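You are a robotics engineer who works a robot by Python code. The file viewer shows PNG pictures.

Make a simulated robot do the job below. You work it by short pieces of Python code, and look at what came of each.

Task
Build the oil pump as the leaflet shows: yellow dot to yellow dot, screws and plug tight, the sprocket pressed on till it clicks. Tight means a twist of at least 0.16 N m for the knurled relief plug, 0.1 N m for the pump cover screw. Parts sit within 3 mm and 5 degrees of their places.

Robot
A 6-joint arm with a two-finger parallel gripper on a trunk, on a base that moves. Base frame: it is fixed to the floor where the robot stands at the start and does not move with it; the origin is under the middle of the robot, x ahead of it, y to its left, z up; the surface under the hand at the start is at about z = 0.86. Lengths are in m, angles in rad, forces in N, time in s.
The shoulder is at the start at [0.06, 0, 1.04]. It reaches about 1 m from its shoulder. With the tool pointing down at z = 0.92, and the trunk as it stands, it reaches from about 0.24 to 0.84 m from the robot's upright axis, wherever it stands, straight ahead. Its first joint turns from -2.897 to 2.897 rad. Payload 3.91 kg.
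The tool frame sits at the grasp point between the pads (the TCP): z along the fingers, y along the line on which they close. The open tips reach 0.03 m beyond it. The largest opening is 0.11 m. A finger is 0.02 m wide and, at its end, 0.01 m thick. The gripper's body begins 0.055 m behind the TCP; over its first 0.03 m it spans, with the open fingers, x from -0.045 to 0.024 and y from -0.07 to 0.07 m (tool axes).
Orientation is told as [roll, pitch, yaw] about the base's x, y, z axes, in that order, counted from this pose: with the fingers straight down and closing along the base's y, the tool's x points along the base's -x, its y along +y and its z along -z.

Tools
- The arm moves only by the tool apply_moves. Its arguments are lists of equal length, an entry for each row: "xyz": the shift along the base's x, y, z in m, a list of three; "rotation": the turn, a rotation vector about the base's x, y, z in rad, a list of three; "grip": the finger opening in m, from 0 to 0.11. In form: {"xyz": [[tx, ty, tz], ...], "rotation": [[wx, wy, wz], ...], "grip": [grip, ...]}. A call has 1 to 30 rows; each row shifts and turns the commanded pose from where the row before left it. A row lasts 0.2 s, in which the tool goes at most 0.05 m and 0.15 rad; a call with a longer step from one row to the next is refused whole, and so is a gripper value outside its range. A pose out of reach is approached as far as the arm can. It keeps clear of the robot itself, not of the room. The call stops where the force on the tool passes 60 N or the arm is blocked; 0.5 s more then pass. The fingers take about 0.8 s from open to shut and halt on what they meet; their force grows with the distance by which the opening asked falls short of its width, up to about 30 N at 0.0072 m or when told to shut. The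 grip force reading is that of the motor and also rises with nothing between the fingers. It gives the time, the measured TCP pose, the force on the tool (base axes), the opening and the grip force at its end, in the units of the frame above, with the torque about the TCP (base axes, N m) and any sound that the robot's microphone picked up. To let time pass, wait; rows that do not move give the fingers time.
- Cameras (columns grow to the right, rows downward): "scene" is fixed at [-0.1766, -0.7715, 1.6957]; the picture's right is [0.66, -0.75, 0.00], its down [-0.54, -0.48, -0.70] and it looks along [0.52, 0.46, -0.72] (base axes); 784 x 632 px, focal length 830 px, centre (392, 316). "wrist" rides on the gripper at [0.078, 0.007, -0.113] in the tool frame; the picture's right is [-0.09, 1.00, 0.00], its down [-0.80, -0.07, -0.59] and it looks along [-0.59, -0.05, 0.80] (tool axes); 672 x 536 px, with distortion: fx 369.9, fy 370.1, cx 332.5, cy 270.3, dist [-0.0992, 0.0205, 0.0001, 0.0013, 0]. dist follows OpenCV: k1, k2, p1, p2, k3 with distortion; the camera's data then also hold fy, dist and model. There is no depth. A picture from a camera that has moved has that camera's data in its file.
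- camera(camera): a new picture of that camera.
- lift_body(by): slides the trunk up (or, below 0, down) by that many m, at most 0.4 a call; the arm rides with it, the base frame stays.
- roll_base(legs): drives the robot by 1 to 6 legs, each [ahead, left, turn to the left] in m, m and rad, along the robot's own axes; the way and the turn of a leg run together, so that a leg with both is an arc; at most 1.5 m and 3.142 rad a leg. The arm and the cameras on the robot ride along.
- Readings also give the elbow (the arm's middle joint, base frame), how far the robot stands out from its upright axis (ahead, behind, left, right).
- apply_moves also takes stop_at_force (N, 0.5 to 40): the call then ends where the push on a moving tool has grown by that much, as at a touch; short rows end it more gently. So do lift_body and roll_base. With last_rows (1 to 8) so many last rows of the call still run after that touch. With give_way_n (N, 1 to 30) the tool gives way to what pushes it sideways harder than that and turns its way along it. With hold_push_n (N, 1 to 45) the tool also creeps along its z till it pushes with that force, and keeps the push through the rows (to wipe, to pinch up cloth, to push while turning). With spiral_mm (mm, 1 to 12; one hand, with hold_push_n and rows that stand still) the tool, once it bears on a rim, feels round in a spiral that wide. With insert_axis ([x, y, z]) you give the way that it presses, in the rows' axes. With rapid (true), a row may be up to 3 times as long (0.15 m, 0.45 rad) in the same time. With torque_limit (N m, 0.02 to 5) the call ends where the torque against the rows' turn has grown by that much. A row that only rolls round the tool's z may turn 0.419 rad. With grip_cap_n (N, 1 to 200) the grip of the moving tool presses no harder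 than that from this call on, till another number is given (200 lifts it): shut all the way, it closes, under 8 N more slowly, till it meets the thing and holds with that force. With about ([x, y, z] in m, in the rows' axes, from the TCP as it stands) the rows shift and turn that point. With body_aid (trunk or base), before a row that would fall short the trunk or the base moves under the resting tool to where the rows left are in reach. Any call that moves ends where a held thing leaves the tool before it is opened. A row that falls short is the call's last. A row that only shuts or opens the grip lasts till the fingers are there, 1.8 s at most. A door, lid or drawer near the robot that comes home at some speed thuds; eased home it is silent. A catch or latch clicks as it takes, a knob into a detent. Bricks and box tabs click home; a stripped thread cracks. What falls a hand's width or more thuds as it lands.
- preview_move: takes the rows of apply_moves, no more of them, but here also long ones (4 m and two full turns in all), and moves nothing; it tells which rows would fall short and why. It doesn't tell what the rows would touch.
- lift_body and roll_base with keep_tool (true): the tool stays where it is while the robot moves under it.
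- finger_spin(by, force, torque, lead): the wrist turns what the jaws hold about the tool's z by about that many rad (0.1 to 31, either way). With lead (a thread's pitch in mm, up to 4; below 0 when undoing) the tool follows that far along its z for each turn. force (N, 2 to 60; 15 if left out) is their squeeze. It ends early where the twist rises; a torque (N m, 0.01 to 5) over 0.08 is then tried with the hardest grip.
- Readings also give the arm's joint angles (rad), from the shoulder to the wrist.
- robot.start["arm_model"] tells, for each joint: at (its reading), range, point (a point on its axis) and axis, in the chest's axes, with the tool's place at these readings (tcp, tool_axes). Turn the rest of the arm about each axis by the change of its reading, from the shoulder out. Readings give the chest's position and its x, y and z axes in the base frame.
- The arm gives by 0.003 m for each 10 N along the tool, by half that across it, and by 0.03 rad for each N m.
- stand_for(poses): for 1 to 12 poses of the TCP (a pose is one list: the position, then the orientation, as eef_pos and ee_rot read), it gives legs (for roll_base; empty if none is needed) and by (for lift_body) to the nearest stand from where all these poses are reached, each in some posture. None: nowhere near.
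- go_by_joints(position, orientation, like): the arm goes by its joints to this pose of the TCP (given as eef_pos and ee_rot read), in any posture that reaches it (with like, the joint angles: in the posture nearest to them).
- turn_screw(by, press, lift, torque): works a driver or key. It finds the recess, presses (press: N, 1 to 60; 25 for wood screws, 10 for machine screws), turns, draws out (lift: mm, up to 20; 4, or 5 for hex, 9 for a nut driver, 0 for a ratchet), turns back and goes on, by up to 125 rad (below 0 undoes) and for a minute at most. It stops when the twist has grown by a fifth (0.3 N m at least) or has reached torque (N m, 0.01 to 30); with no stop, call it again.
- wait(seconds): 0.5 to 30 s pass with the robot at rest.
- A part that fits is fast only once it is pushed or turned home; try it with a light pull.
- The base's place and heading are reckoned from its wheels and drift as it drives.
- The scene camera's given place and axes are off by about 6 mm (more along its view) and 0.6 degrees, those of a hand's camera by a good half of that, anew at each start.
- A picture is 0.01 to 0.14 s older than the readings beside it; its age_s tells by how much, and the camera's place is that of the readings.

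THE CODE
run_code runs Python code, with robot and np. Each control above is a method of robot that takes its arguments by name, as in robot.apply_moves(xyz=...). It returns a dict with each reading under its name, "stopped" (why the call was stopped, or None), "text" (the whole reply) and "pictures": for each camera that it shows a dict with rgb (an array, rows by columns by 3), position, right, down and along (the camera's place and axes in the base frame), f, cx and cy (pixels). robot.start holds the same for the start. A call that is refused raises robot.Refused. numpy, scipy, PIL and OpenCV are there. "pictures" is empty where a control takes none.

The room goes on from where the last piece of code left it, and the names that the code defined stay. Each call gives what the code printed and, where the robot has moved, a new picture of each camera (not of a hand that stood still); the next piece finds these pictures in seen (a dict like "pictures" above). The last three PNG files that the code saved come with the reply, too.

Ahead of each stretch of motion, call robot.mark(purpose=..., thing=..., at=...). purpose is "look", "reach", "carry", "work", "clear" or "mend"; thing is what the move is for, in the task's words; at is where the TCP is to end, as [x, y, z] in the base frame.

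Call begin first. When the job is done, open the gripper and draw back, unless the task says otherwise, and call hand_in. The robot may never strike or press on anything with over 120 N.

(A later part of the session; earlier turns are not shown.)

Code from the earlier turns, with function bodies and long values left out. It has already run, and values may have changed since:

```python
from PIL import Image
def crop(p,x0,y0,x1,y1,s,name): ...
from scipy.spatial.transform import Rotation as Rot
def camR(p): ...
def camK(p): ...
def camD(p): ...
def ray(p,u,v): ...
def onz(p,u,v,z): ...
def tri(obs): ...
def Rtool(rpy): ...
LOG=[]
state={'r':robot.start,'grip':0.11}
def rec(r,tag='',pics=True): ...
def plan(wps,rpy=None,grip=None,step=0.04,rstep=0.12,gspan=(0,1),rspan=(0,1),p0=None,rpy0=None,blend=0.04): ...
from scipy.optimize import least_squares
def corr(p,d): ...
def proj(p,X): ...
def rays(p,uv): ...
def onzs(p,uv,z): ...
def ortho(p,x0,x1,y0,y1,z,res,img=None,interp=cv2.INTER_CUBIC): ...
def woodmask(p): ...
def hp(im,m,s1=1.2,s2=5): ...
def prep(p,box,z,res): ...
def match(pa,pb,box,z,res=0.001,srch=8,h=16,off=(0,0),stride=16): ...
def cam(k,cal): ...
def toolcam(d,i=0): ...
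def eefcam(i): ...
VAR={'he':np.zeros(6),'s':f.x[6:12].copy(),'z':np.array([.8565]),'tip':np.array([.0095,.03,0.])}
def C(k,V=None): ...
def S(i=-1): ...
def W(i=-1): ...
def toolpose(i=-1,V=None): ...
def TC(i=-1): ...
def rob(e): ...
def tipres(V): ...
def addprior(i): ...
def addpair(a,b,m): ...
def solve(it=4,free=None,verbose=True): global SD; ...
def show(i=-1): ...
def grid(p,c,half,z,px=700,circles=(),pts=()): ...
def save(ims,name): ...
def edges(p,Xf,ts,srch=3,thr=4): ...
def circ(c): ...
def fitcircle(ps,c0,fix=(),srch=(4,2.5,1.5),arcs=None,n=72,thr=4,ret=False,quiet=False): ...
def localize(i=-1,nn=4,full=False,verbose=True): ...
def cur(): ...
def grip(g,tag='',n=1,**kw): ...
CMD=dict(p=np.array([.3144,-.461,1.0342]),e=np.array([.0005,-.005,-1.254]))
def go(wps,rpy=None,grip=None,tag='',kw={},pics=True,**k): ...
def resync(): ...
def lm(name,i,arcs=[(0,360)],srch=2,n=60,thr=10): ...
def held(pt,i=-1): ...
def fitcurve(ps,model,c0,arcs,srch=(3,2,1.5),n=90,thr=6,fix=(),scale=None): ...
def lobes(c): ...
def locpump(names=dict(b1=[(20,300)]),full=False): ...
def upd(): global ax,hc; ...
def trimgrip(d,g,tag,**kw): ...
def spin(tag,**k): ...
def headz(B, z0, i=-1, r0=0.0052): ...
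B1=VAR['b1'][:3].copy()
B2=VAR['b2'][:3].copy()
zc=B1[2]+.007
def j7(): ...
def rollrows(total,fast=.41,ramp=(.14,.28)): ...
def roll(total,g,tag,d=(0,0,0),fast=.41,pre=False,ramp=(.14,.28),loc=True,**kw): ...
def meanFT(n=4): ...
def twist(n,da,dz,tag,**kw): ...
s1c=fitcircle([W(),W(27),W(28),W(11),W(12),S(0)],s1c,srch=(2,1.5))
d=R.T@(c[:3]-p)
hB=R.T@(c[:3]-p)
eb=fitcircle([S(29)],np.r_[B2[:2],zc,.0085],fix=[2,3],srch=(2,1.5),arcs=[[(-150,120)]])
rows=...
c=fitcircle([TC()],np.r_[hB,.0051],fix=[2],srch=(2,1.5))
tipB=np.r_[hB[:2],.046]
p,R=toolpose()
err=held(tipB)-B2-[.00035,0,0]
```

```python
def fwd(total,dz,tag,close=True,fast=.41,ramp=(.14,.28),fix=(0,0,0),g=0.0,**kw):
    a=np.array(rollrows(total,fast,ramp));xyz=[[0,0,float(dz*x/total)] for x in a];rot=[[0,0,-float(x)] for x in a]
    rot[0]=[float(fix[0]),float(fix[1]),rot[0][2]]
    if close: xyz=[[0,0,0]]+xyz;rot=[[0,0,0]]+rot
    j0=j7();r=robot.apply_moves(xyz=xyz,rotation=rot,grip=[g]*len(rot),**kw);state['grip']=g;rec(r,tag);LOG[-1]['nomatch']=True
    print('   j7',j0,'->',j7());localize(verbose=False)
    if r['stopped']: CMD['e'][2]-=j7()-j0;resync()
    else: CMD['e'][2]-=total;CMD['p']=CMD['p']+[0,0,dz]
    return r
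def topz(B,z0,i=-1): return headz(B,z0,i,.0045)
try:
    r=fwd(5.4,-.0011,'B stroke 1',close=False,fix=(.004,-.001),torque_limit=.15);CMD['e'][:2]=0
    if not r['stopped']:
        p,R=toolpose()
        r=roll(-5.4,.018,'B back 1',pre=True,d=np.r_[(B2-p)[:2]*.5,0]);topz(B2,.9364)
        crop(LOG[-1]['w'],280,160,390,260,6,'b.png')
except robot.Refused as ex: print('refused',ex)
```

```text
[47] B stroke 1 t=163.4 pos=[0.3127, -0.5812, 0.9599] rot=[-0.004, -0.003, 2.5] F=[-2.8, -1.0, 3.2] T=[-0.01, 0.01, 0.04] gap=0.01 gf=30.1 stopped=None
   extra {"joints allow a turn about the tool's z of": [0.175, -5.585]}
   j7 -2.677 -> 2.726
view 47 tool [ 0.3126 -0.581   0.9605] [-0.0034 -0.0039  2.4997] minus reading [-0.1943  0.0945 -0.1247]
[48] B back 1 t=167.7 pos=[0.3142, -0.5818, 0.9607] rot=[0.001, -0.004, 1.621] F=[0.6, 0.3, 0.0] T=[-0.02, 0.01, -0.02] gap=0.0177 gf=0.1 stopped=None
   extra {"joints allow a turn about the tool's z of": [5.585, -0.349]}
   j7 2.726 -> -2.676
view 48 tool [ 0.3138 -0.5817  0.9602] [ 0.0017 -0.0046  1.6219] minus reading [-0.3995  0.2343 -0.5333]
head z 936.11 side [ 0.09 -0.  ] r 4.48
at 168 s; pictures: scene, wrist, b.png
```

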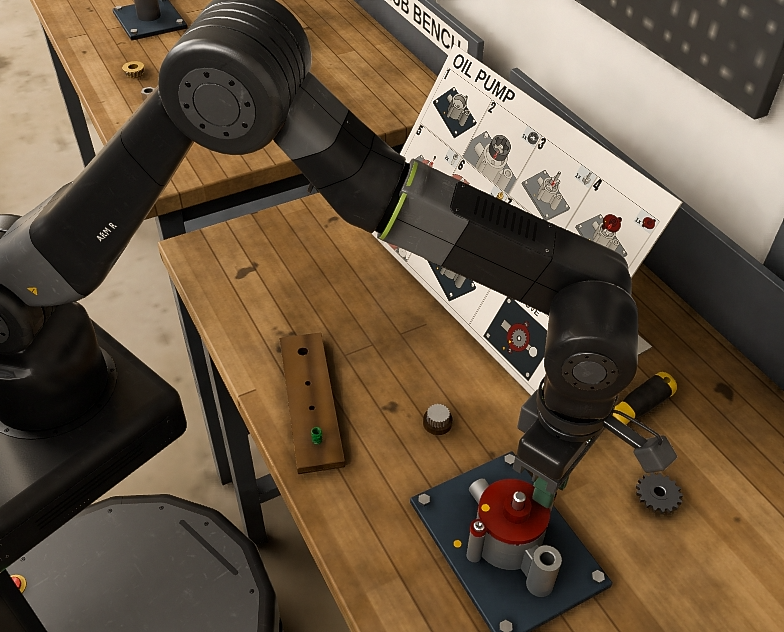

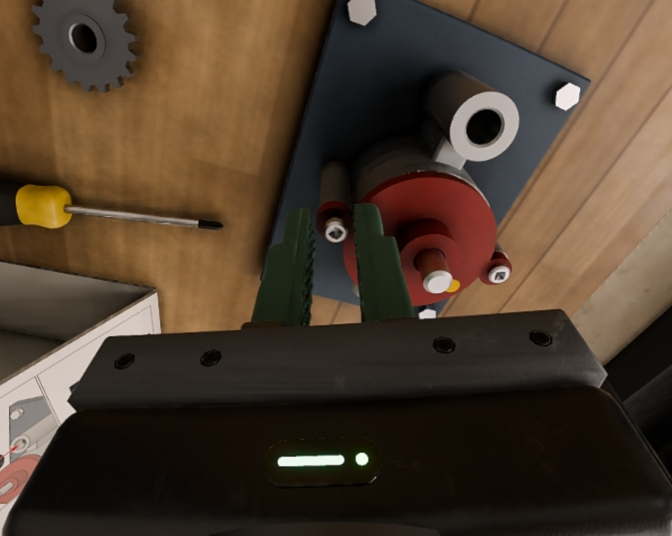

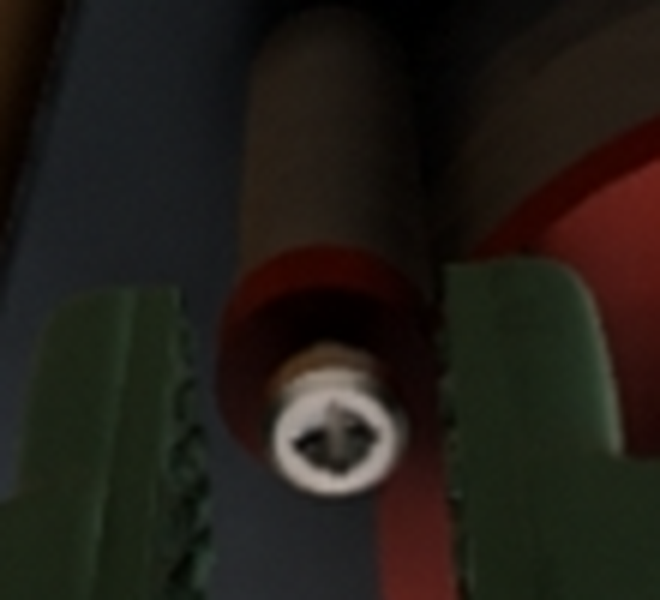

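```python
def fwd(total,dz,tag,close=True,fast=.41,ramp=(.14,.28),fix=(0,0,0),d=(0,0),g=0.0,**kw):
    a=np.array(rollrows(total,fast,ramp));xyz=[[0,0,float(dz*x/total)] for x in a];rot=[[0,0,-float(x)] for x in a]
    rot[0]=[float(fix[0]),float(fix[1]),rot[0][2]];xyz[0]=[float(d[0]),float(d[1]),xyz[0][2]]
    if close: xyz=[[0,0,0]]+xyz;rot=[[0,0,0]]+rot
    j0=j7();r=robot.apply_moves(xyz=xyz,rotation=rot,grip=[g]*len(rot),**kw);state['grip']=g;rec(r,tag);LOG[-1]['nomatch']=True
    print('   j7',j0,'->',j7());localize(verbose=False)
    if r['stopped']: CMD['e'][2]-=j7()-j0;resync()
    else: CMD['e'][2]-=total;CMD['p']=CMD['p']+[d[0],d[1],dz]
    return r
ims=[]
for k in (2,3,4,5):
    p,R=toolpose()
    dz=max(-.00086,min(0,.9589-p[2]))
    r=fwd(5.4,dz,f'B stroke {k}',d=(B2-p)[:2]*.6,fix=(0,.003 if k==2 else 0),torque_limit=.15)
    if r['stopped']: break
    r=roll(-5.4,.018,f'B back {k}',pre=True);z=topz(B2,.9361-.00086*(k-1));ims.append(grid(W(),B2,.008,z,380))
    if z<.9322+.0010: break
if ims: save(ims,'a.png')
```

```text
[49] B stroke 2 t=171.9 pos=[0.3131, -0.5811, 0.959] rot=[0.003, 0.0, 2.496] F=[-0.9, -2.6, 2.0] T=[-0.02, 0.03, -0.03] gap=0.0096 gf=30.2 stopped=None
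   extra {"joints allow a turn about the tool's z of": [0.175, -5.585]}
   j7 -2.676 -> 2.733
view 49 tool [ 0.3128 -0.5807  0.9593] [ 0.0022 -0.0016  2.4985] minus reading [-0.3614  0.1944  0.6342]
[50] B back 2 t=176.1 pos=[0.3127, -0.5809, 0.9602] rot=[0.001, -0.008, 1.624] F=[-0.4, 1.1, 0.9] T=[0.03, 0.03, 0.0] gap=0.0175 gf=0.1 stopped=None
   extra {"joints allow a turn about the tool's z of": [5.585, -0.349]}
   j7 2.733 -> -2.681
view 50 tool [ 0.3122 -0.5811  0.9592] [ 0.0027 -0.0071  1.6231] minus reading [-0.2492 -0.0464 -0.4384]
head z 935.61 side [-0.06  0.  ] r 4.50
[51] B stroke 3 t=181.9 pos=[0.3125, -0.5807, 0.9593] rot=[0.002, -0.003, 2.504] F=[0.1, 0.3, 1.2] T=[-0.02, 0.03, -0.03] gap=0.0094 gf=30.2 stopped=stopped in row 17: the torque grew by the amount asked; the commanded pose is now the measured one
   extra {"joints allow a turn about the tool's z of": [0.175, -5.585], 'stopped in row 17': 'the torque grew by the amount asked; the commanded pose is now the measured one'}
   j7 -2.681 -> 2.723
view 51 tool [ 0.313  -0.5811  0.9593] [ 0.0012 -0.0044  2.5052] minus reading [ 0.2628 -0.4599 -0.1312]
at 182 s; pictures: scene, wrist, a.png
```

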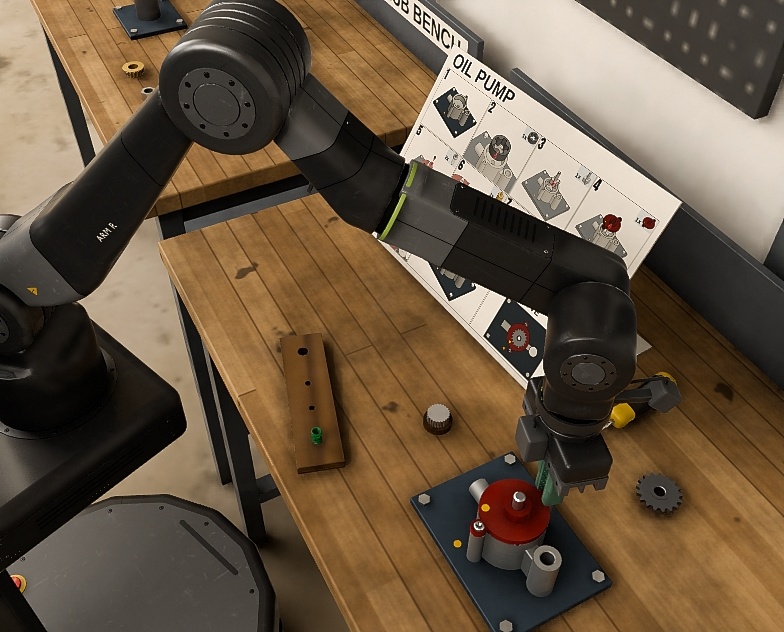

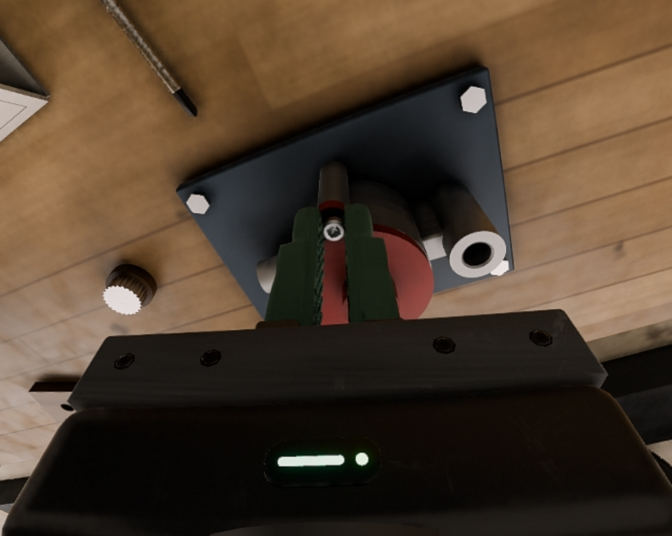

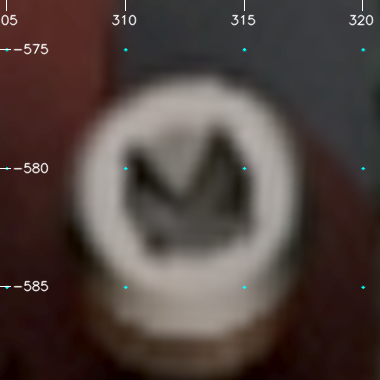

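```python
ims=[grid(W(),B2,.008,topz(B2,.9347),380)]
r=roll(-5.4,.018,'B back 3',pre=True);z=topz(B2,.9347);ims.append(grid(W(),B2,.008,z,380))
for k in (4,5):
    p,R=toolpose()
    dz=max(-.00086,min(0,.9589-p[2]))
    r=fwd(5.4,dz,f'B stroke {k}',d=(B2-p)[:2]*.5,fix=(0,.003 if k==4 else 0),torque_limit=.2)
    if r['stopped']: break
    r=roll(-5.4,.018,f'B back {k}',pre=True);z=topz(B2,z-.00086);ims.append(grid(W(),B2,.008,z,380))
    if z<.9322+.0010: break
save(ims,'a.png')
```

```text
head z 934.62 side [-0.02 -0.02] r 4.46
[52] B back 3 t=186.0 pos=[0.314, -0.5791, 0.9587] rot=[-0.003, -0.001, 1.628] F=[0.8, 0.3, 0.4] T=[0.02, -0.01, 0.04] gap=0.0186 gf=0.1 stopped=None
   extra {"joints allow a turn about the tool's z of": [5.585, -0.175]}
   j7 2.723 -> -2.684
view 52 tool [ 0.3133 -0.5802  0.9592] [-0.0027 -0.001   1.6283] minus reading [-0.492  -0.7882  0.3526]
head z 934.84 side [ 0. -0.] r 4.48
[53] B stroke 4 t=190.6 pos=[0.3119, -0.5813, 0.9595] rot=[-0.003, -0.009, 2.504] F=[-1.6, 4.5, -0.8] T=[0.03, 0.07, 0.0] gap=0.0095 gf=29.8 stopped=None
   extra {"joints allow a turn about the tool's z of": [0.175, -5.585]}
   j7 -2.684 -> 2.723
view 53 tool [ 0.3125 -0.5809  0.9591] [-0.0024 -0.0092  2.506 ] minus reading [ 0.4329  0.1051 -0.1688]
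[54] B back 4 t=195.8 pos=[0.3123, -0.5803, 0.9607] rot=[0.0, 0.0, 1.631] F=[-1.6, 0.2, -0.3] T=[-0.01, 0.0, 0.0] gap=0.0176 gf=0.0 stopped=None
   extra {"joints allow a turn about the tool's z of": [5.585, -0.175]}
   j7 2.723 -> -2.688
view 54 tool [ 0.3123 -0.5812  0.9594] [ 0.0021 -0.0019  1.6307] minus reading [-0.5407 -0.7305 -1.0099]
head z 934.26 side [ 0.1 -0. ] r 4.51
[55] B stroke 5 t=200.1 pos=[0.314, -0.5812, 0.9593] rot=[0.002, -0.005, 2.509] F=[0.1, 0.6, 0.2] T=[0.06, -0.05, -0.03] gap=0.0098 gf=30.2 stopped=None
   extra {"joints allow a turn about the tool's z of": [0.175, -5.585]}
   j7 -2.688 -> 2.719
view 55 tool [ 0.3136 -0.5812  0.9597] [ 0.0031 -0.0052  2.5114] minus reading [-0.2121 -0.1197 -0.1869]
[56] B back 5 t=204.3 pos=[0.3136, -0.581, 0.9593] rot=[0.003, -0.005, 1.625] F=[0.5, -0.3, 0.2] T=[-0.04, 0.0, 0.0] gap=0.0177 gf=0.0 stopped=None
   extra {"joints allow a turn about the tool's z of": [5.585, -0.175]}
   j7 2.719 -> -2.683
view 56 tool [ 0.313  -0.5809  0.9591] [ 0.0054 -0.0053  1.6277] minus reading [-0.5487 -0.1691 -0.0237]
head z 933.20 side [ 0.01 -0.  ] r 4.48
at 204 s; pictures: scene, wrist, a.png
```

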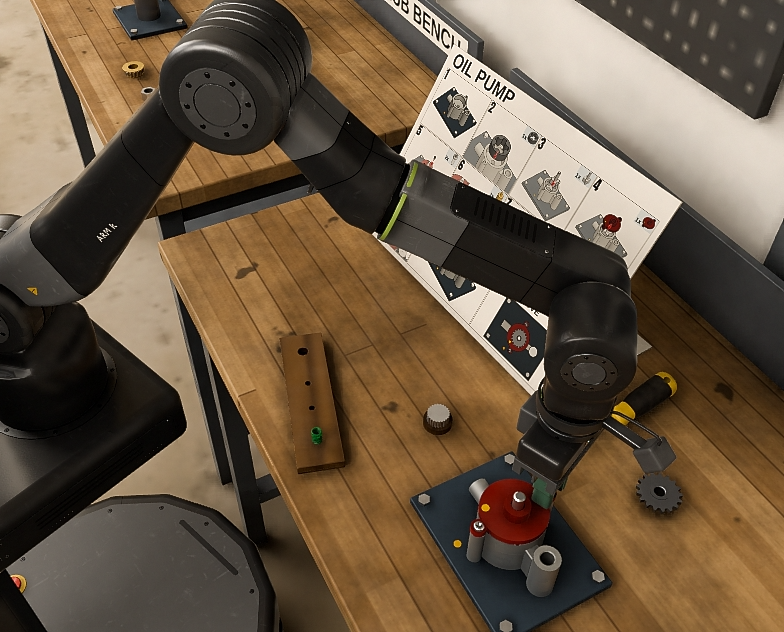

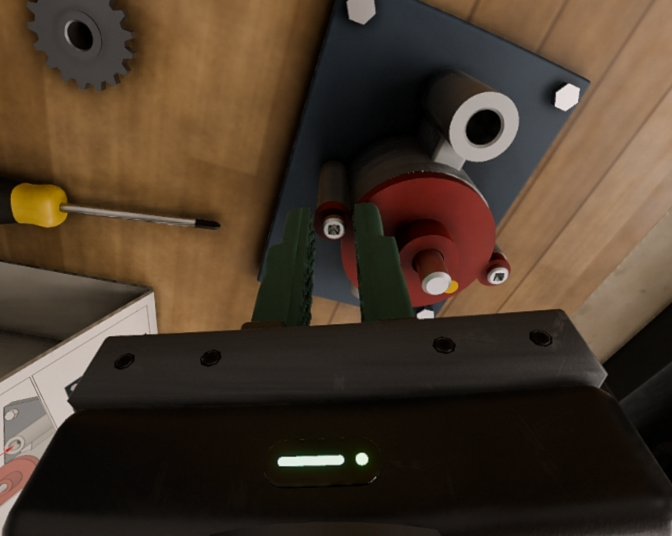

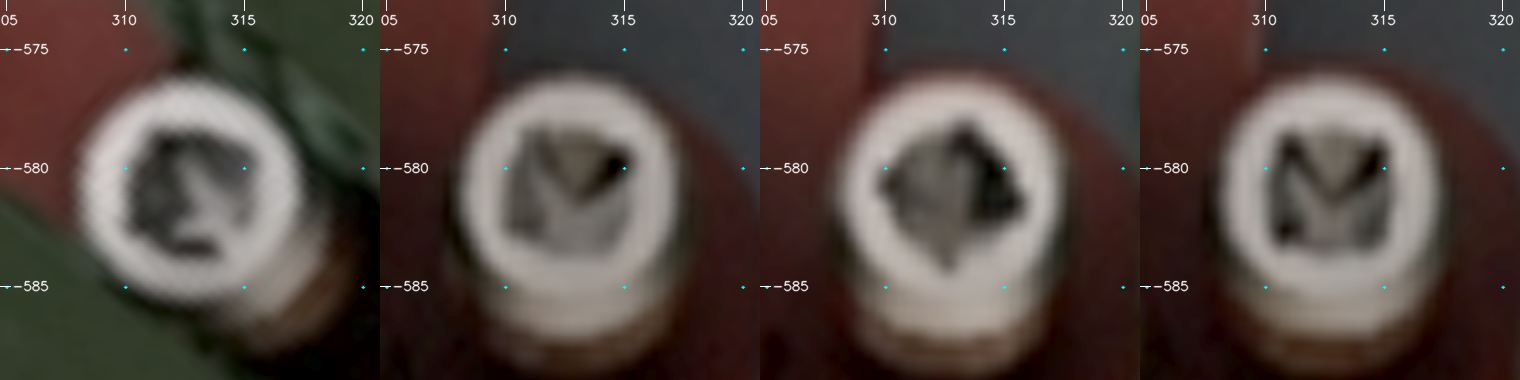

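```python
zA=topz(B1,.9322);ims=[grid(W(),B1,.008,zA,380)]
p,R=toolpose()
r=fwd(5.4,-.0007,'B stroke 6',d=(B2-p)[:2]*.5,fix=(-.003,.003),torque_limit=.22)
z=topz(B2,.9324);ims.append(grid(W(),B2,.008,z,380));print(CMD)
save(ims,'a.png')
```

```text
head z 931.09 side [0.25 0.17] r 5.24
[57] B stroke 6 t=208.7 pos=[0.3136, -0.5808, 0.9593] rot=[0.006, -0.002, 2.511] F=[0.3, 2.7, -0.2] T=[-0.01, -0.03, 0.04] gap=0.0094 gf=29.8 stopped=None
   extra {"joints allow a turn about the tool's z of": [0.175, -5.585]}
   j7 -2.683 -> 2.721
view 57 tool [ 0.3131 -0.5808  0.9592] [ 0.0074 -0.0026  2.5117] minus reading [-0.2867  0.1098 -0.6224]
head z 931.98 side [0.02 0.02] r 4.45
{'p': array([ 0.3128, -0.5812,  0.9578]), 'e': array([ 0.0012, -0.0044, -3.778 ])}
at 209 s; pictures: scene, wrist, a.png
```

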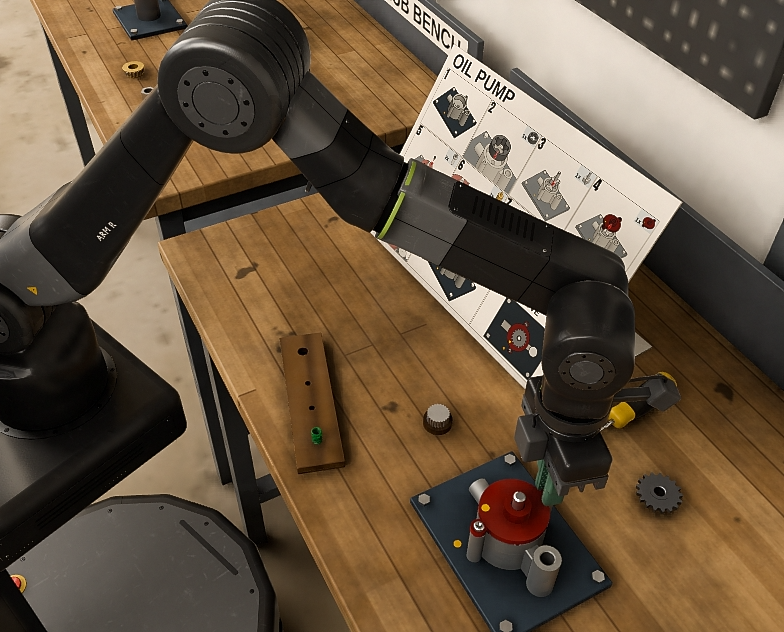

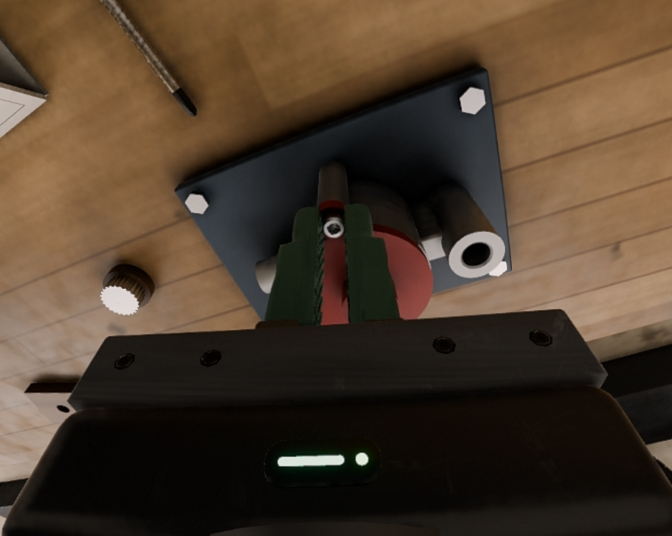

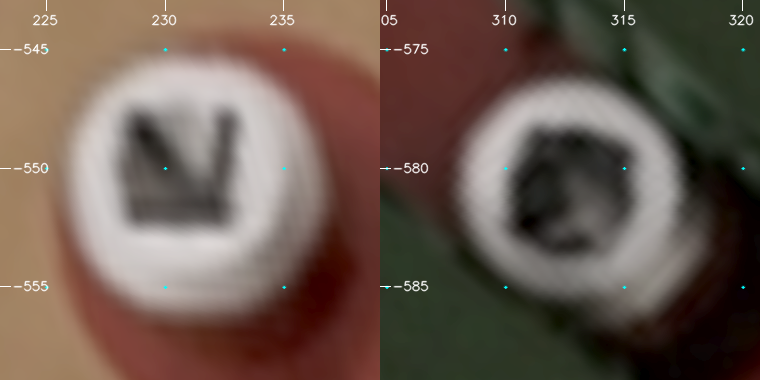

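```python
r=roll(-1.4,.018,'B back 6',pre=True);z=topz(B2,.9321);p,R=toolpose()
print('tips over cover',[round((held([x,y,.0304])[2]-zc)*1000,2) for x in (-.01,.01) for y in (-.015,.015)],(p-B2)*1000)
save([grid(W(57),B2,.008,z,380),grid(W(),B2,.008,z,380)],'a.png')
```

```text
[58] B back 6 t=210.8 pos=[0.3115, -0.5802, 0.9589] rot=[0.002, 0.003, -2.368] F=[-0.4, -0.3, 0.6] T=[-0.01, 0.02, 0.02] gap=0.0176 gf=0.0 stopped=None
   extra {"joints allow a turn about the tool's z of": [1.571, -4.189]}
   j7 2.721 -> 1.309
view 58 tool [ 0.312  -0.581   0.9593] [ 0.0027  0.0027 -2.3673] minus reading [ 0.4555 -0.5866 -0.1331]
head z 932.36 side [-0.08  0.1 ] r 4.45
tips over cover [np.float64(0.86), np.float64(0.94), np.float64(0.91), np.float64(0.99)] [-0.6602 -0.109  38.219 ]
at 211 s; pictures: scene, wrist, a.png
```

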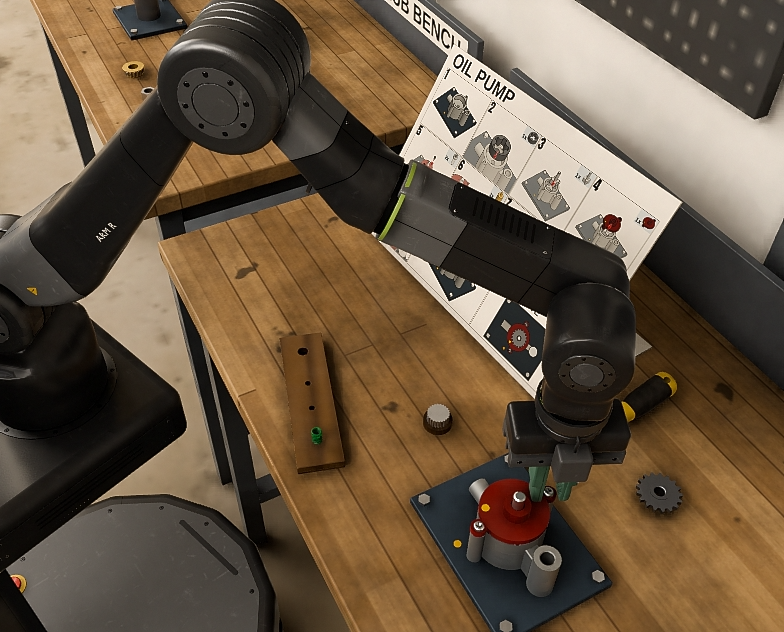

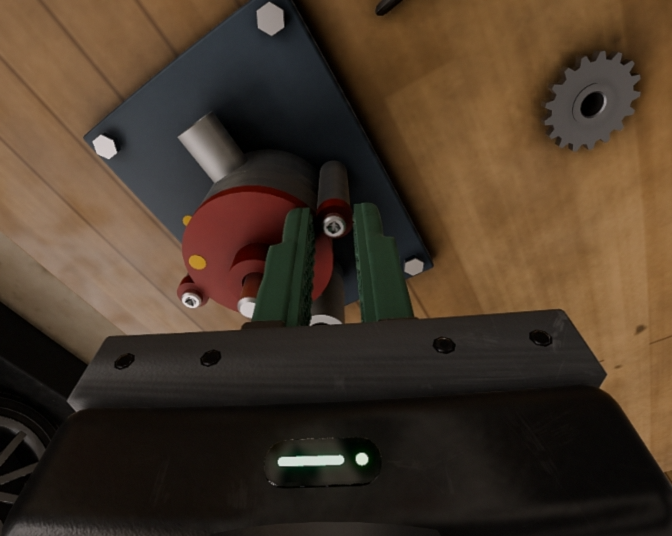

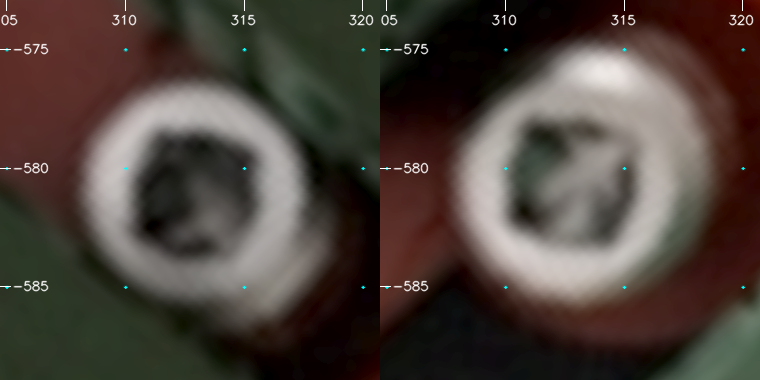

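```python
r=trimgrip([.0003,0,-.0008],0.0,'B regrip');localize(verbose=False)
ims=[grid(W(),B2,.008,.9322,310)]
for k in range(4):
    r=twist(2,.08,0,f'B twist {k}');ims.append(grid(W(),B2,.008,.9322,310))
    if r['wrist_torque'][2]>.22: break
save(ims,'a.png')
```

```text
[59] B regrip t=211.7 pos=[0.3119, -0.5801, 0.9589] rot=[0.0, 0.003, -2.369] F=[0.6, 0.5, 2.3] T=[0.08, -0.02, -0.02] gap=0.0093 gf=30.2 stopped=None
   extra {"joints allow a turn about the tool's z of": [1.571, -4.189]}
view 59 tool [ 0.3124 -0.5807  0.9592] [ 0.0012  0.0027 -2.3691] minus reading [ 0.0563 -0.9907  0.332 ]
[60] B twist 0 t=212.5 pos=[0.3116, -0.5802, 0.9589] rot=[0.003, 0.003, -2.529] F=[-0.8, -0.4, 2.6] T=[-0.01, 0.04, 0.07] gap=0.0096 gf=30.3 stopped=None
   extra {"joints allow a turn about the tool's z of": [1.396, -4.363]}
view 60 tool [ 0.3122 -0.581   0.9592] [ 0.0034  0.0011 -2.5272] minus reading [ 0.4401 -0.4689 -0.0484]
   j7 1.311 -> 1.471
[61] B twist 1 t=213.4 pos=[0.3115, -0.5801, 0.9589] rot=[0.001, -0.003, -2.688] F=[-0.7, -0.7, 4.0] T=[-0.07, 0.05, 0.03] gap=0.0095 gf=30.2 stopped=None
   extra {"joints allow a turn about the tool's z of": [1.222, -4.538]}
view 61 tool [ 0.3122 -0.5809  0.9591] [ 0.0035 -0.003  -2.6876] minus reading [ 0.3925 -0.2799 -0.1587]
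   j7 1.471 -> 1.634
[62] B twist 2 t=214.2 pos=[0.3111, -0.58, 0.9589] rot=[0.006, -0.001, -2.854] F=[-1.6, -0.4, 1.8] T=[-0.02, -0.01, 0.1] gap=0.0095 gf=29.6 stopped=None
   extra {"joints allow a turn about the tool's z of": [1.222, -4.712]}
view 62 tool [ 0.3116 -0.5808  0.9591] [ 0.0062 -0.0018 -2.8526] minus reading [ 1.0303 -0.2429  0.1688]
   j7 1.634 -> 1.799
[63] B twist 3 t=214.9 pos=[0.311, -0.58, 0.9589] rot=[0.004, 0.001, -3.012] F=[-0.4, 0.7, 3.0] T=[0.06, 0.0, 0.1] gap=0.0094 gf=30.4 stopped=None
   extra {"joints allow a turn about the tool's z of": [1.047, -4.887]}
view 63 tool [ 0.3118 -0.5807  0.9593] [ 0.0042 -0.0003 -3.0103] minus reading [ 0.0963 -0.7953  0.6226]
   j7 1.799 -> 1.955
at 215 s; pictures: scene, wrist, a.png
```

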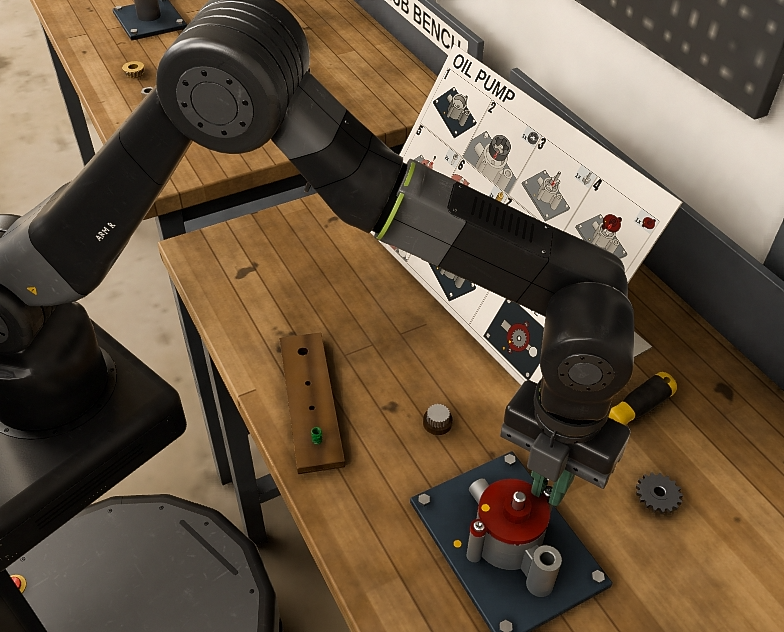

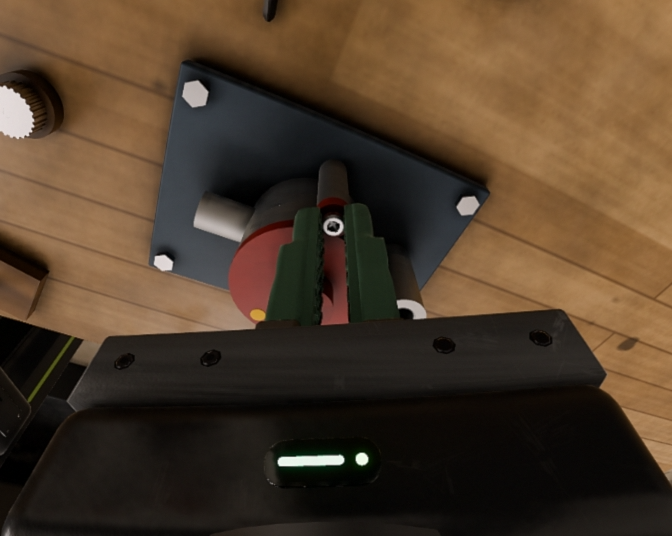

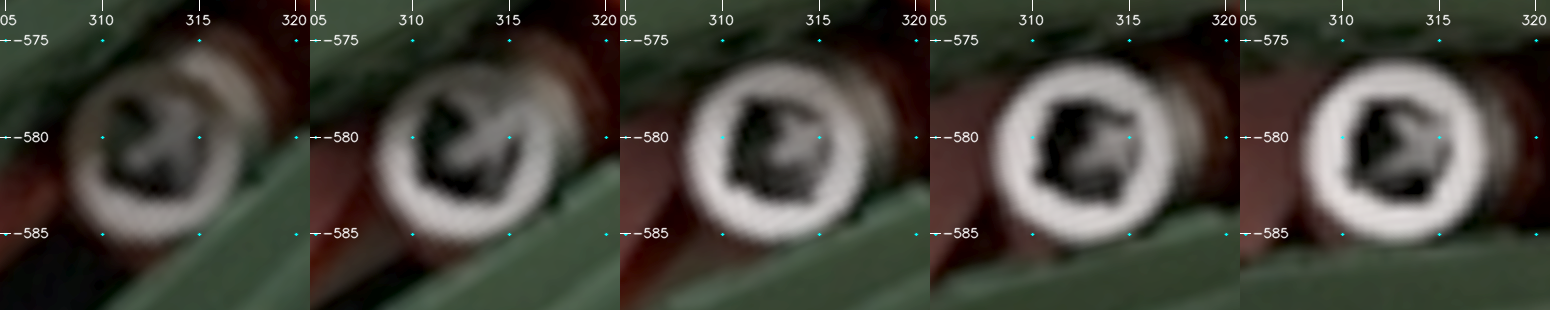

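```python
solve(3);upd();B1=VAR['b1'][:3].copy();B2=VAR['b2'][:3].copy();zc=B1[2]+.007;zt=VAR['z'][0]
tipw,e=tri([(W(7),533.5,122),(W(21),488,35.5),(W(44),233,209.5),(W(14),473,232.5),(W(57),196,115)]);print('tip',tipw,e)
neck,e=tri([(W(44),91,194.5),(W(46),71,207.5),(W(30),575,307.5),(S(0),400+850/4,350+287/4)]);print('neck',neck,e)
lc,e=tri([(W(44),169,271),(W(6),483,204),(S(0),544.5,407.5),(W(14),576,231.5)]);print('leaflet corner',lc,e)
print('base back',onz(S(0),652,346,zt),'left corner',tri([(S(0),365,227),(W(0),267,217),(W(1),384.5,231.5)]))
c=np.array([.49,-.565,0])
def strip(p,z,x0=.38,x1=.61,y0=-.615,y1=-.525,res=.00015): return (255*(ortho(p,x0,x1,y0,y1,z,res)/255.)**.7).astype(np.uint8)
Image.fromarray(np.vstack([strip(S(0),.873),strip(W(44),.873)])).save('a.png')
Image.fromarray(np.vstack([np.hstack([grid(W(i),tipw+[.007,0,0],.014,tipw[2],380) for i in ii]) for ii in ((9,25,46,57),(16,32,35,56))])).save('b.png')
crop(LOG[1]['s'],210,20,370,200,7,'c.png')
```

```text
he [-0.0008 -0.0029 -0.0055 -0.0082  0.0005 -0.0021] sd [0.0001 0.0006 0.0008 0.0002 0.0002 0.0003] z [0.8592] [0.001] tip [0.0096 0.0305 0.0008] s [ 0.0062 -0.0018  0.0167  0.0034  0.0081 -0.0119]
hc [ 271.954  -565.7955  921.1037] ax [ 270.754  -568.9955  921.1037] b1 [ 231.1169 -550.7695  921.0647    8.0729] b2 [ 312.7661 -580.7456  921.1688    8.08  ] rel [ 251.1939 -622.017   925.1587   14.0528]
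tip [ 0.3884 -0.5458  0.8641] [array([ 0.4411, -0.2702]), array([0.4027, 0.7855]), array([0.0516, 0.7444]), array([-0.5845, -0.6521]), array([-0.1841, -0.4808])]
neck [ 0.4861 -0.567   0.8692] [array([ 0.064 , -1.2739]), array([ 0.6458, -0.9598]), array([2.3061, 1.2205]), array([-0.9009,  0.4242])]
leaflet corner [ 0.4554 -0.4903  0.8599] [array([-0.4705,  0.5031]), array([-0.0854, -0.5563]), array([-0.1754,  0.7421]), array([0.2645, 0.9375])]
base back [ 0.6425 -0.5378  0.8592] left corner (array([ 0.5614, -0.0838,  0.8619]), [array([-0.0615,  0.0702]), array([-0.1364,  0.3801]), array([ 0.0982, -0.3288])])
at 215 s; pictures: a.png, b.png, c.png
```

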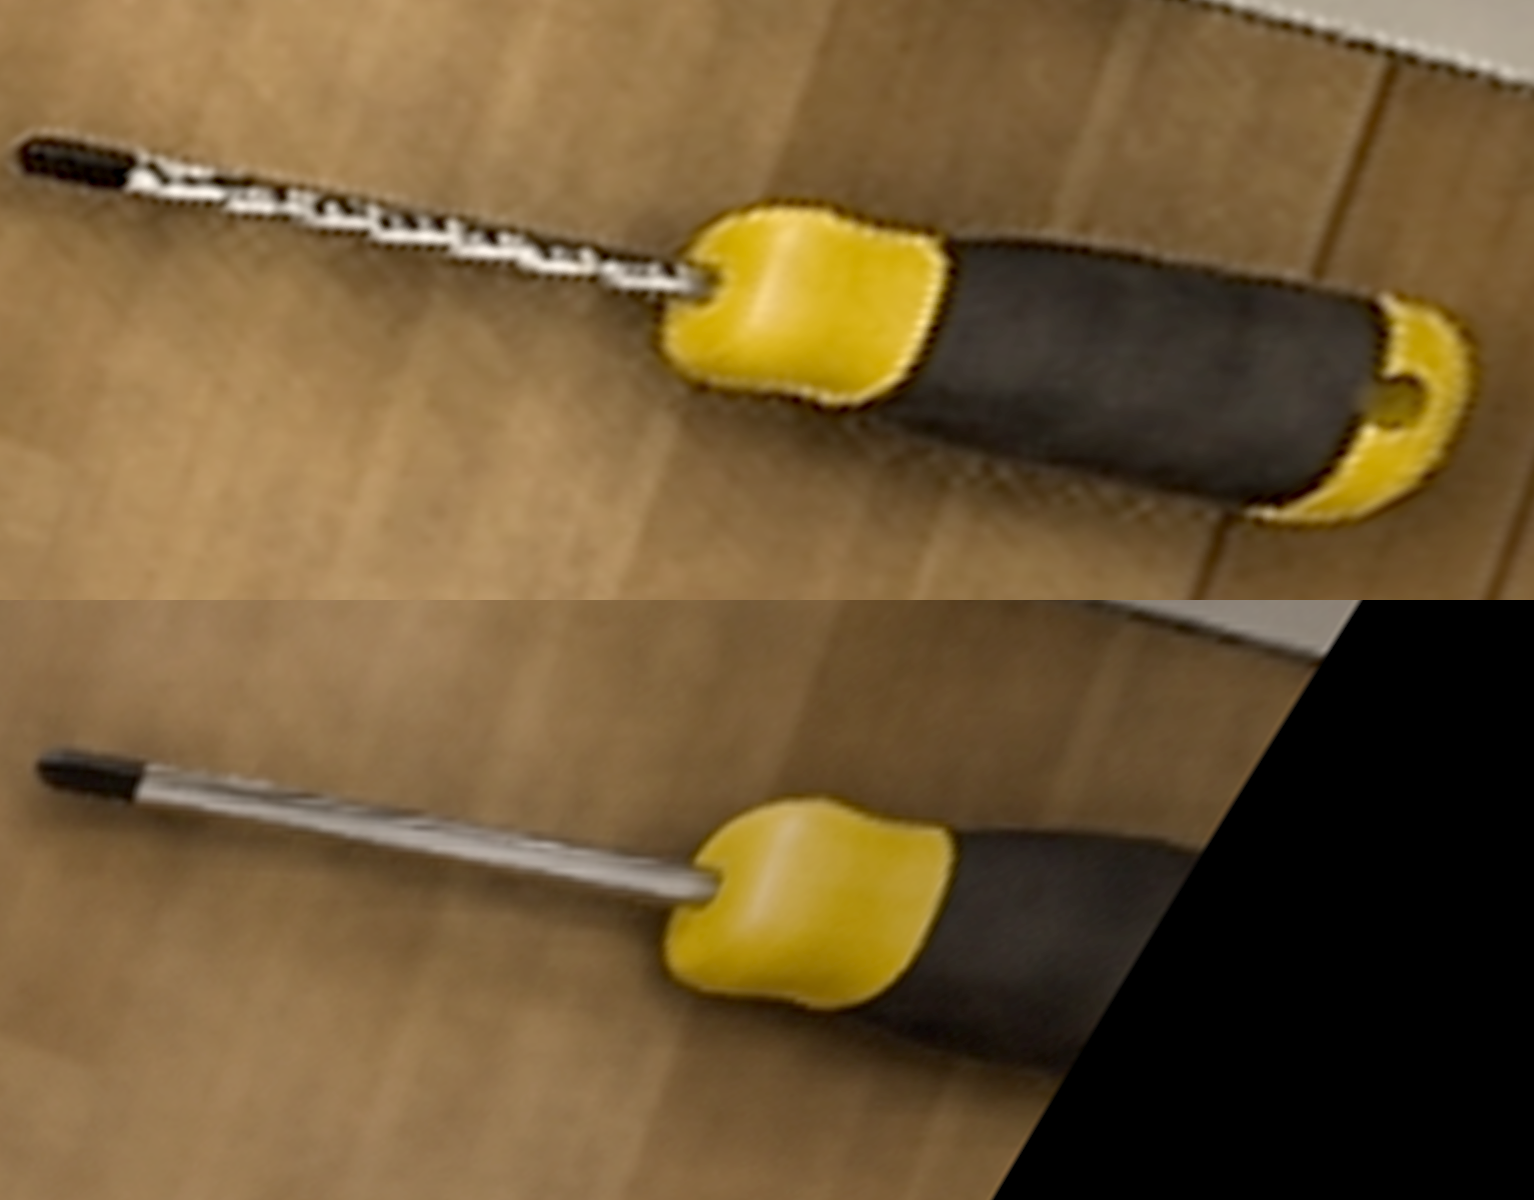

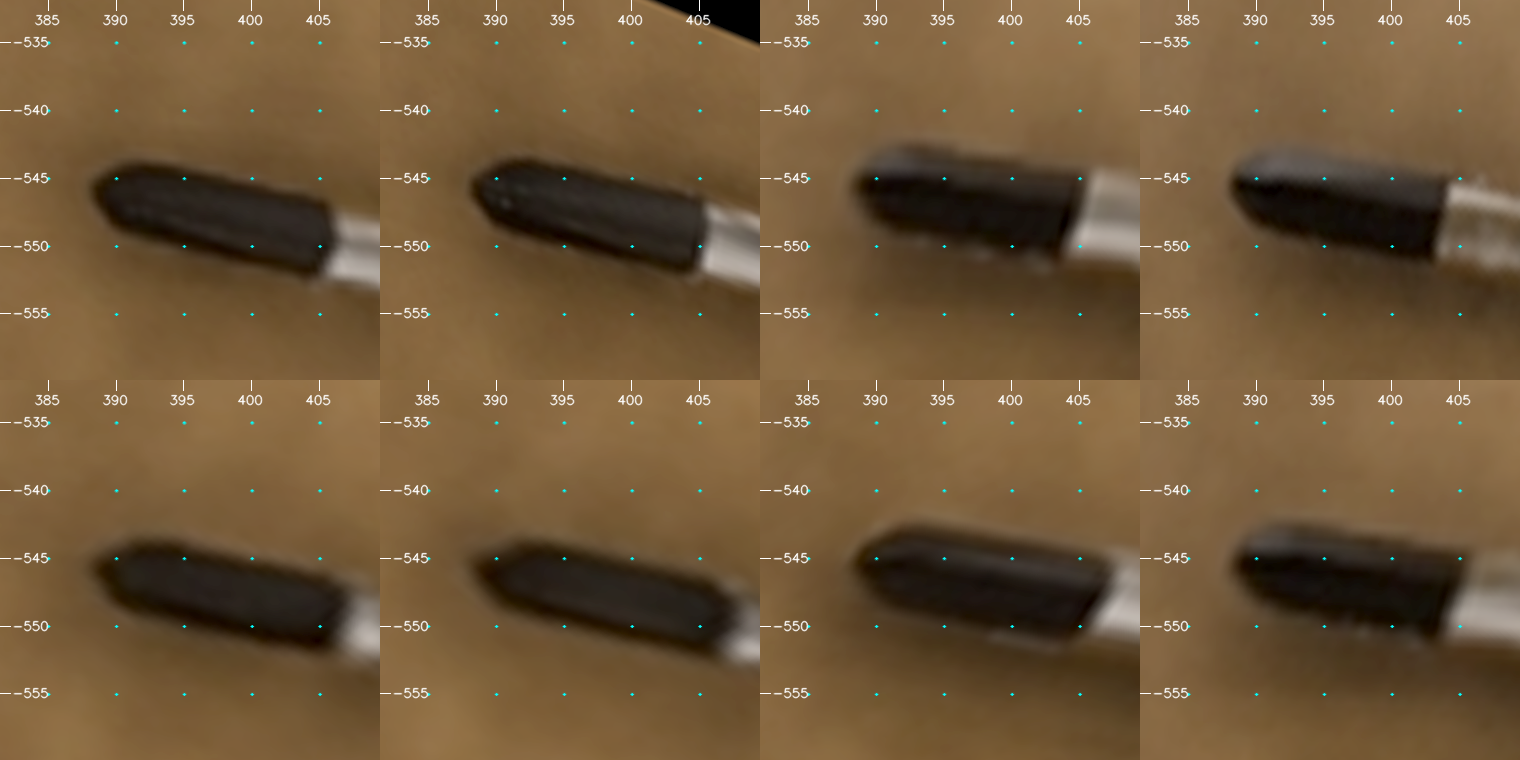

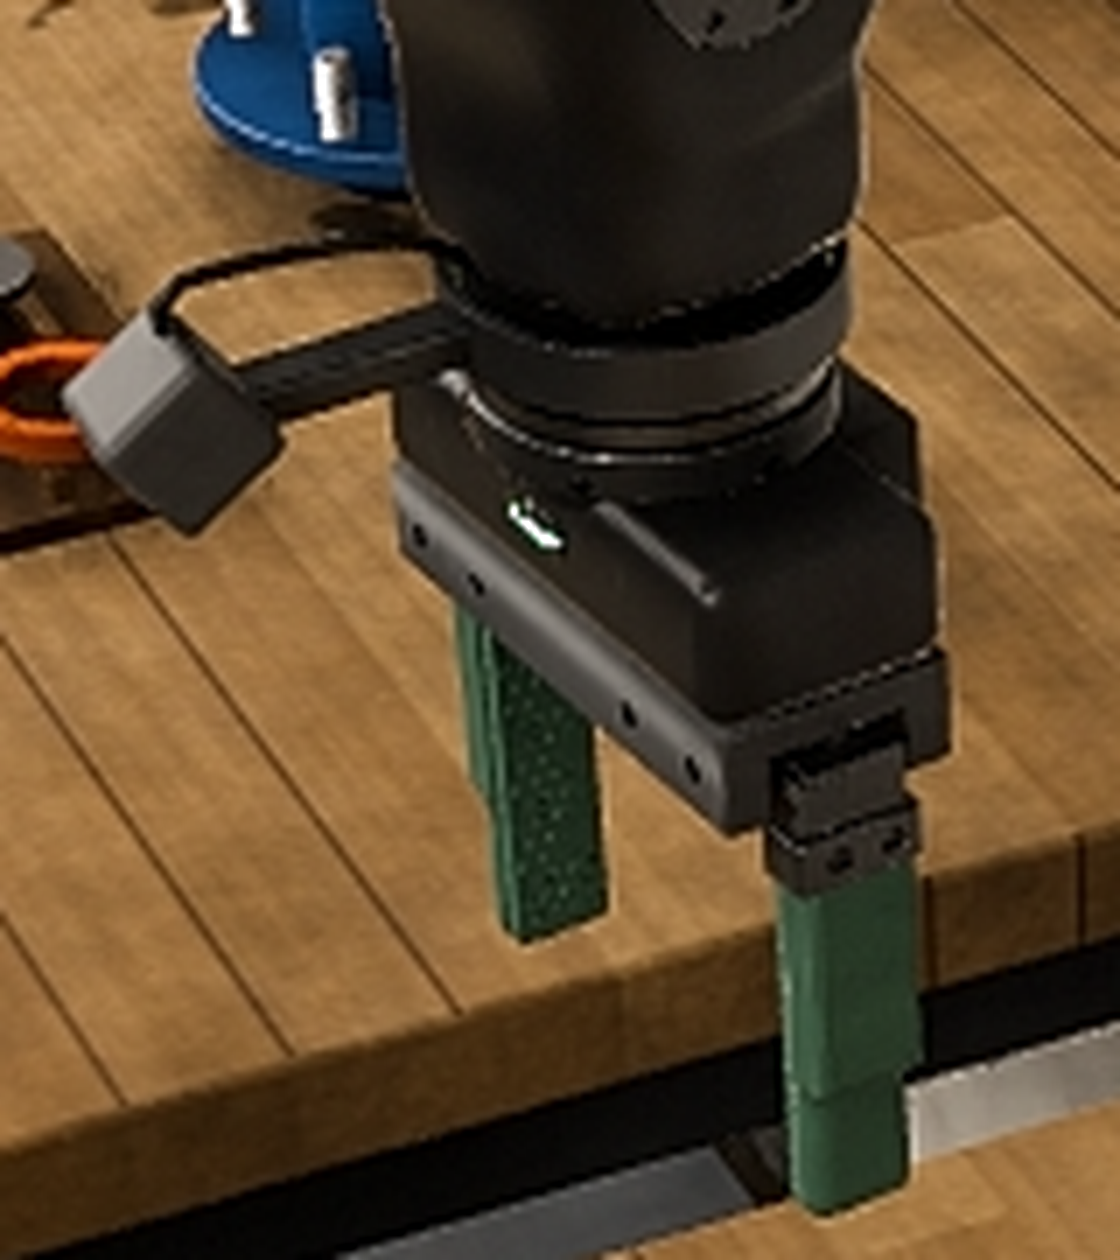

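```python
AM=robot.start['arm_model'];AT=np.array(AM['at']);JI=[0,1,3,4,5,6];CH=np.array([0,0,1.040])
def fk(q,pts=False):
    R=np.eye(3);t=np.zeros(3);P_=[]
    for i in JI:
        pt=np.array(AM['point'][i]);a=np.array(AM['axis'][i]);a/=np.linalg.norm(a);P_.append(R@pt+t+CH)
        Ri=Rot.from_rotvec(a*(q[i]-AT[i])).as_matrix();t=t+R@(pt-Ri@pt);R=R@Ri
    out=(R@np.array(AM['tcp'])+t+CH,R@np.array(AM['tool_axes']).T)
    return out+(P_,) if pts else out
def ik(p,R,q0):
    def rs(x):
        q=np.zeros(7);q[JI]=x;a,b=fk(q);return np.r_[a-p,.3*Rot.from_matrix(b@R.T).as_rotvec()]
    f_=least_squares(rs,np.array(q0)[JI]);q=np.zeros(7);q[JI]=f_.x;return q,np.linalg.norm(f_.fun)
print(fk(state['r']['joint angles'])[0],toolpose()[0])
# leaflet
lb_=onz(S(0),652,346,zt);lu=(lb_-lc);lu[2]=0;lu/=np.linalg.norm(lu);ln=np.array([-lu[1],lu[0],0])
o,d=ray(S(0),682,202);ltop=o+d*((lc-o)@ln)/(d@ln);print('leaflet top corner',ltop,'slope',(ltop[2]-lc[2])/((ltop-lc)@lu))
for u,v in ((107,337),(563,311)): print('body corner',onz(TC(),u,v,-.055))
sd=(neck-tipw)/np.linalg.norm(neck-tipw);G=tipw+sd*.162;print(sd,G,'to leaflet',(lc-G)@ln)
yawD=np.arctan2(sd[1],sd[0]);pG=np.r_[G[:2],.8925];RG=Rtool([0,0,yawD])
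qG,e=ik(pG,RG,[.8,1.2,0,.5,0,1.4,-.5]);print('pick',qG,e)
qL,e=ik(pG+[-.01,0,.13],RG,qG);print('lift',qL,e)
tipT=RG.T@(tipw-pG);axT=-RG.T@sd;print(tipT,axT)
def Rdrive(az,axT):
    # tool orientation with the driver's axis straight down and the tool's z heading az
    a=axT/np.linalg.norm(axT);b=np.array([0,0,1.])-a[2]*a;b/=np.linalg.norm(b)
    A=np.stack([a,b,np.cross(a,b)],1);a2=np.array([0,0,-1.]);b2=np.array([np.cos(az),np.sin(az),0])
    return np.stack([a2,b2,np.cross(a2,b2)],1)@A.T
for B in (B2,B1):
    q=np.array([1.1,.5,0,2,0,-1,0])
    for az in (-30,-45,-60,-90,-120,-150):
        R_=Rdrive(np.radians(az),axT);q,e=ik(np.r_[B[:2],.93]-R_@tipT,R_,q);print(az,q,round(e,5),fk(q,1)[2][4])
```

```text
[ 0.3106 -0.5794  0.9604] [ 0.3117 -0.5804  0.9593]
leaflet top corner [ 0.6022 -0.5275  1.121 ] slope 1.7243902492716132
body corner [ 0.0226 -0.0547 -0.055 ]
body corner [ 0.0222  0.0555 -0.055 ]
[ 0.9761 -0.2113  0.0516] [ 0.5465 -0.5801  0.8724] to leaflet 0.0646228008931908
pick [ 0.7863  1.3213  0.      0.3831 -0.0003  1.4375 -0.573 ] 1.0662664127549988e-08
lift [ 0.7957  1.2108  0.      0.2527 -0.0003  1.6784 -0.5825] 4.3864253767942626e-10
[0.1618 0.     0.0284] [0.9987 0.     0.0516]
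-30 [ 1.3693  0.7416  0.      1.765  -0.979  -1.121   0.5153] 0.0 [ 0.1181 -0.4683  1.1036]
-45 [ 1.2211  0.6811  0.      1.8378 -0.5387 -0.964   0.304 ] 0.0 [ 0.1538 -0.4218  1.1036]
-60 [ 1.0618  0.6423  0.      1.8207 -0.0195 -0.8404  0.0119] 0.0 [ 0.2004 -0.3861  1.1036]
-90 [ 0.868   0.6546  0.      1.6018  0.9698 -0.8989 -0.694 ] 0.0 [ 0.3128 -0.356   1.1036]
-120 [ 0.8015  0.7932  0.      1.28    1.4805 -1.3028 -1.0637] 0.0 [ 0.4251 -0.3861  1.1036]
-150 [ 0.8192  0.9995  0.      0.8566  1.686  -1.7744 -1.2681] 0.0 [ 0.5074 -0.4683  1.1036]
-30 [ 1.5607  0.6949  0.      1.8797 -1.1347 -1.2485  0.509 ] 0.0 [ 0.0365 -0.4384  1.1036]
-45 [ 1.4132  0.6281  0.      1.9814 -0.7189 -1.0986  0.3409] 0.0 [ 0.0722 -0.3918  1.1036]
-60 [ 1.2291  0.5795  0.      2.0004 -0.2211 -0.9679  0.1168] 0.0 [ 0.1187 -0.3561  1.1036]
-90 [ 0.9624  0.5618  0.      1.8178  0.7974 -0.9235 -0.5178] 0.0 [ 0.2311 -0.326   1.1036]
-120 [ 0.8736  0.6763  0.      1.5198  1.403  -1.258  -0.9284] 0.0 [ 0.3435 -0.3561  1.1036]
-150 [ 0.8877  0.8585  0.      1.1469  1.6851 -1.6934 -1.1253] 0.0 [ 0.4258 -0.4384  1.1036]
at 215 s; pictures: none, as the robot has not moved
```

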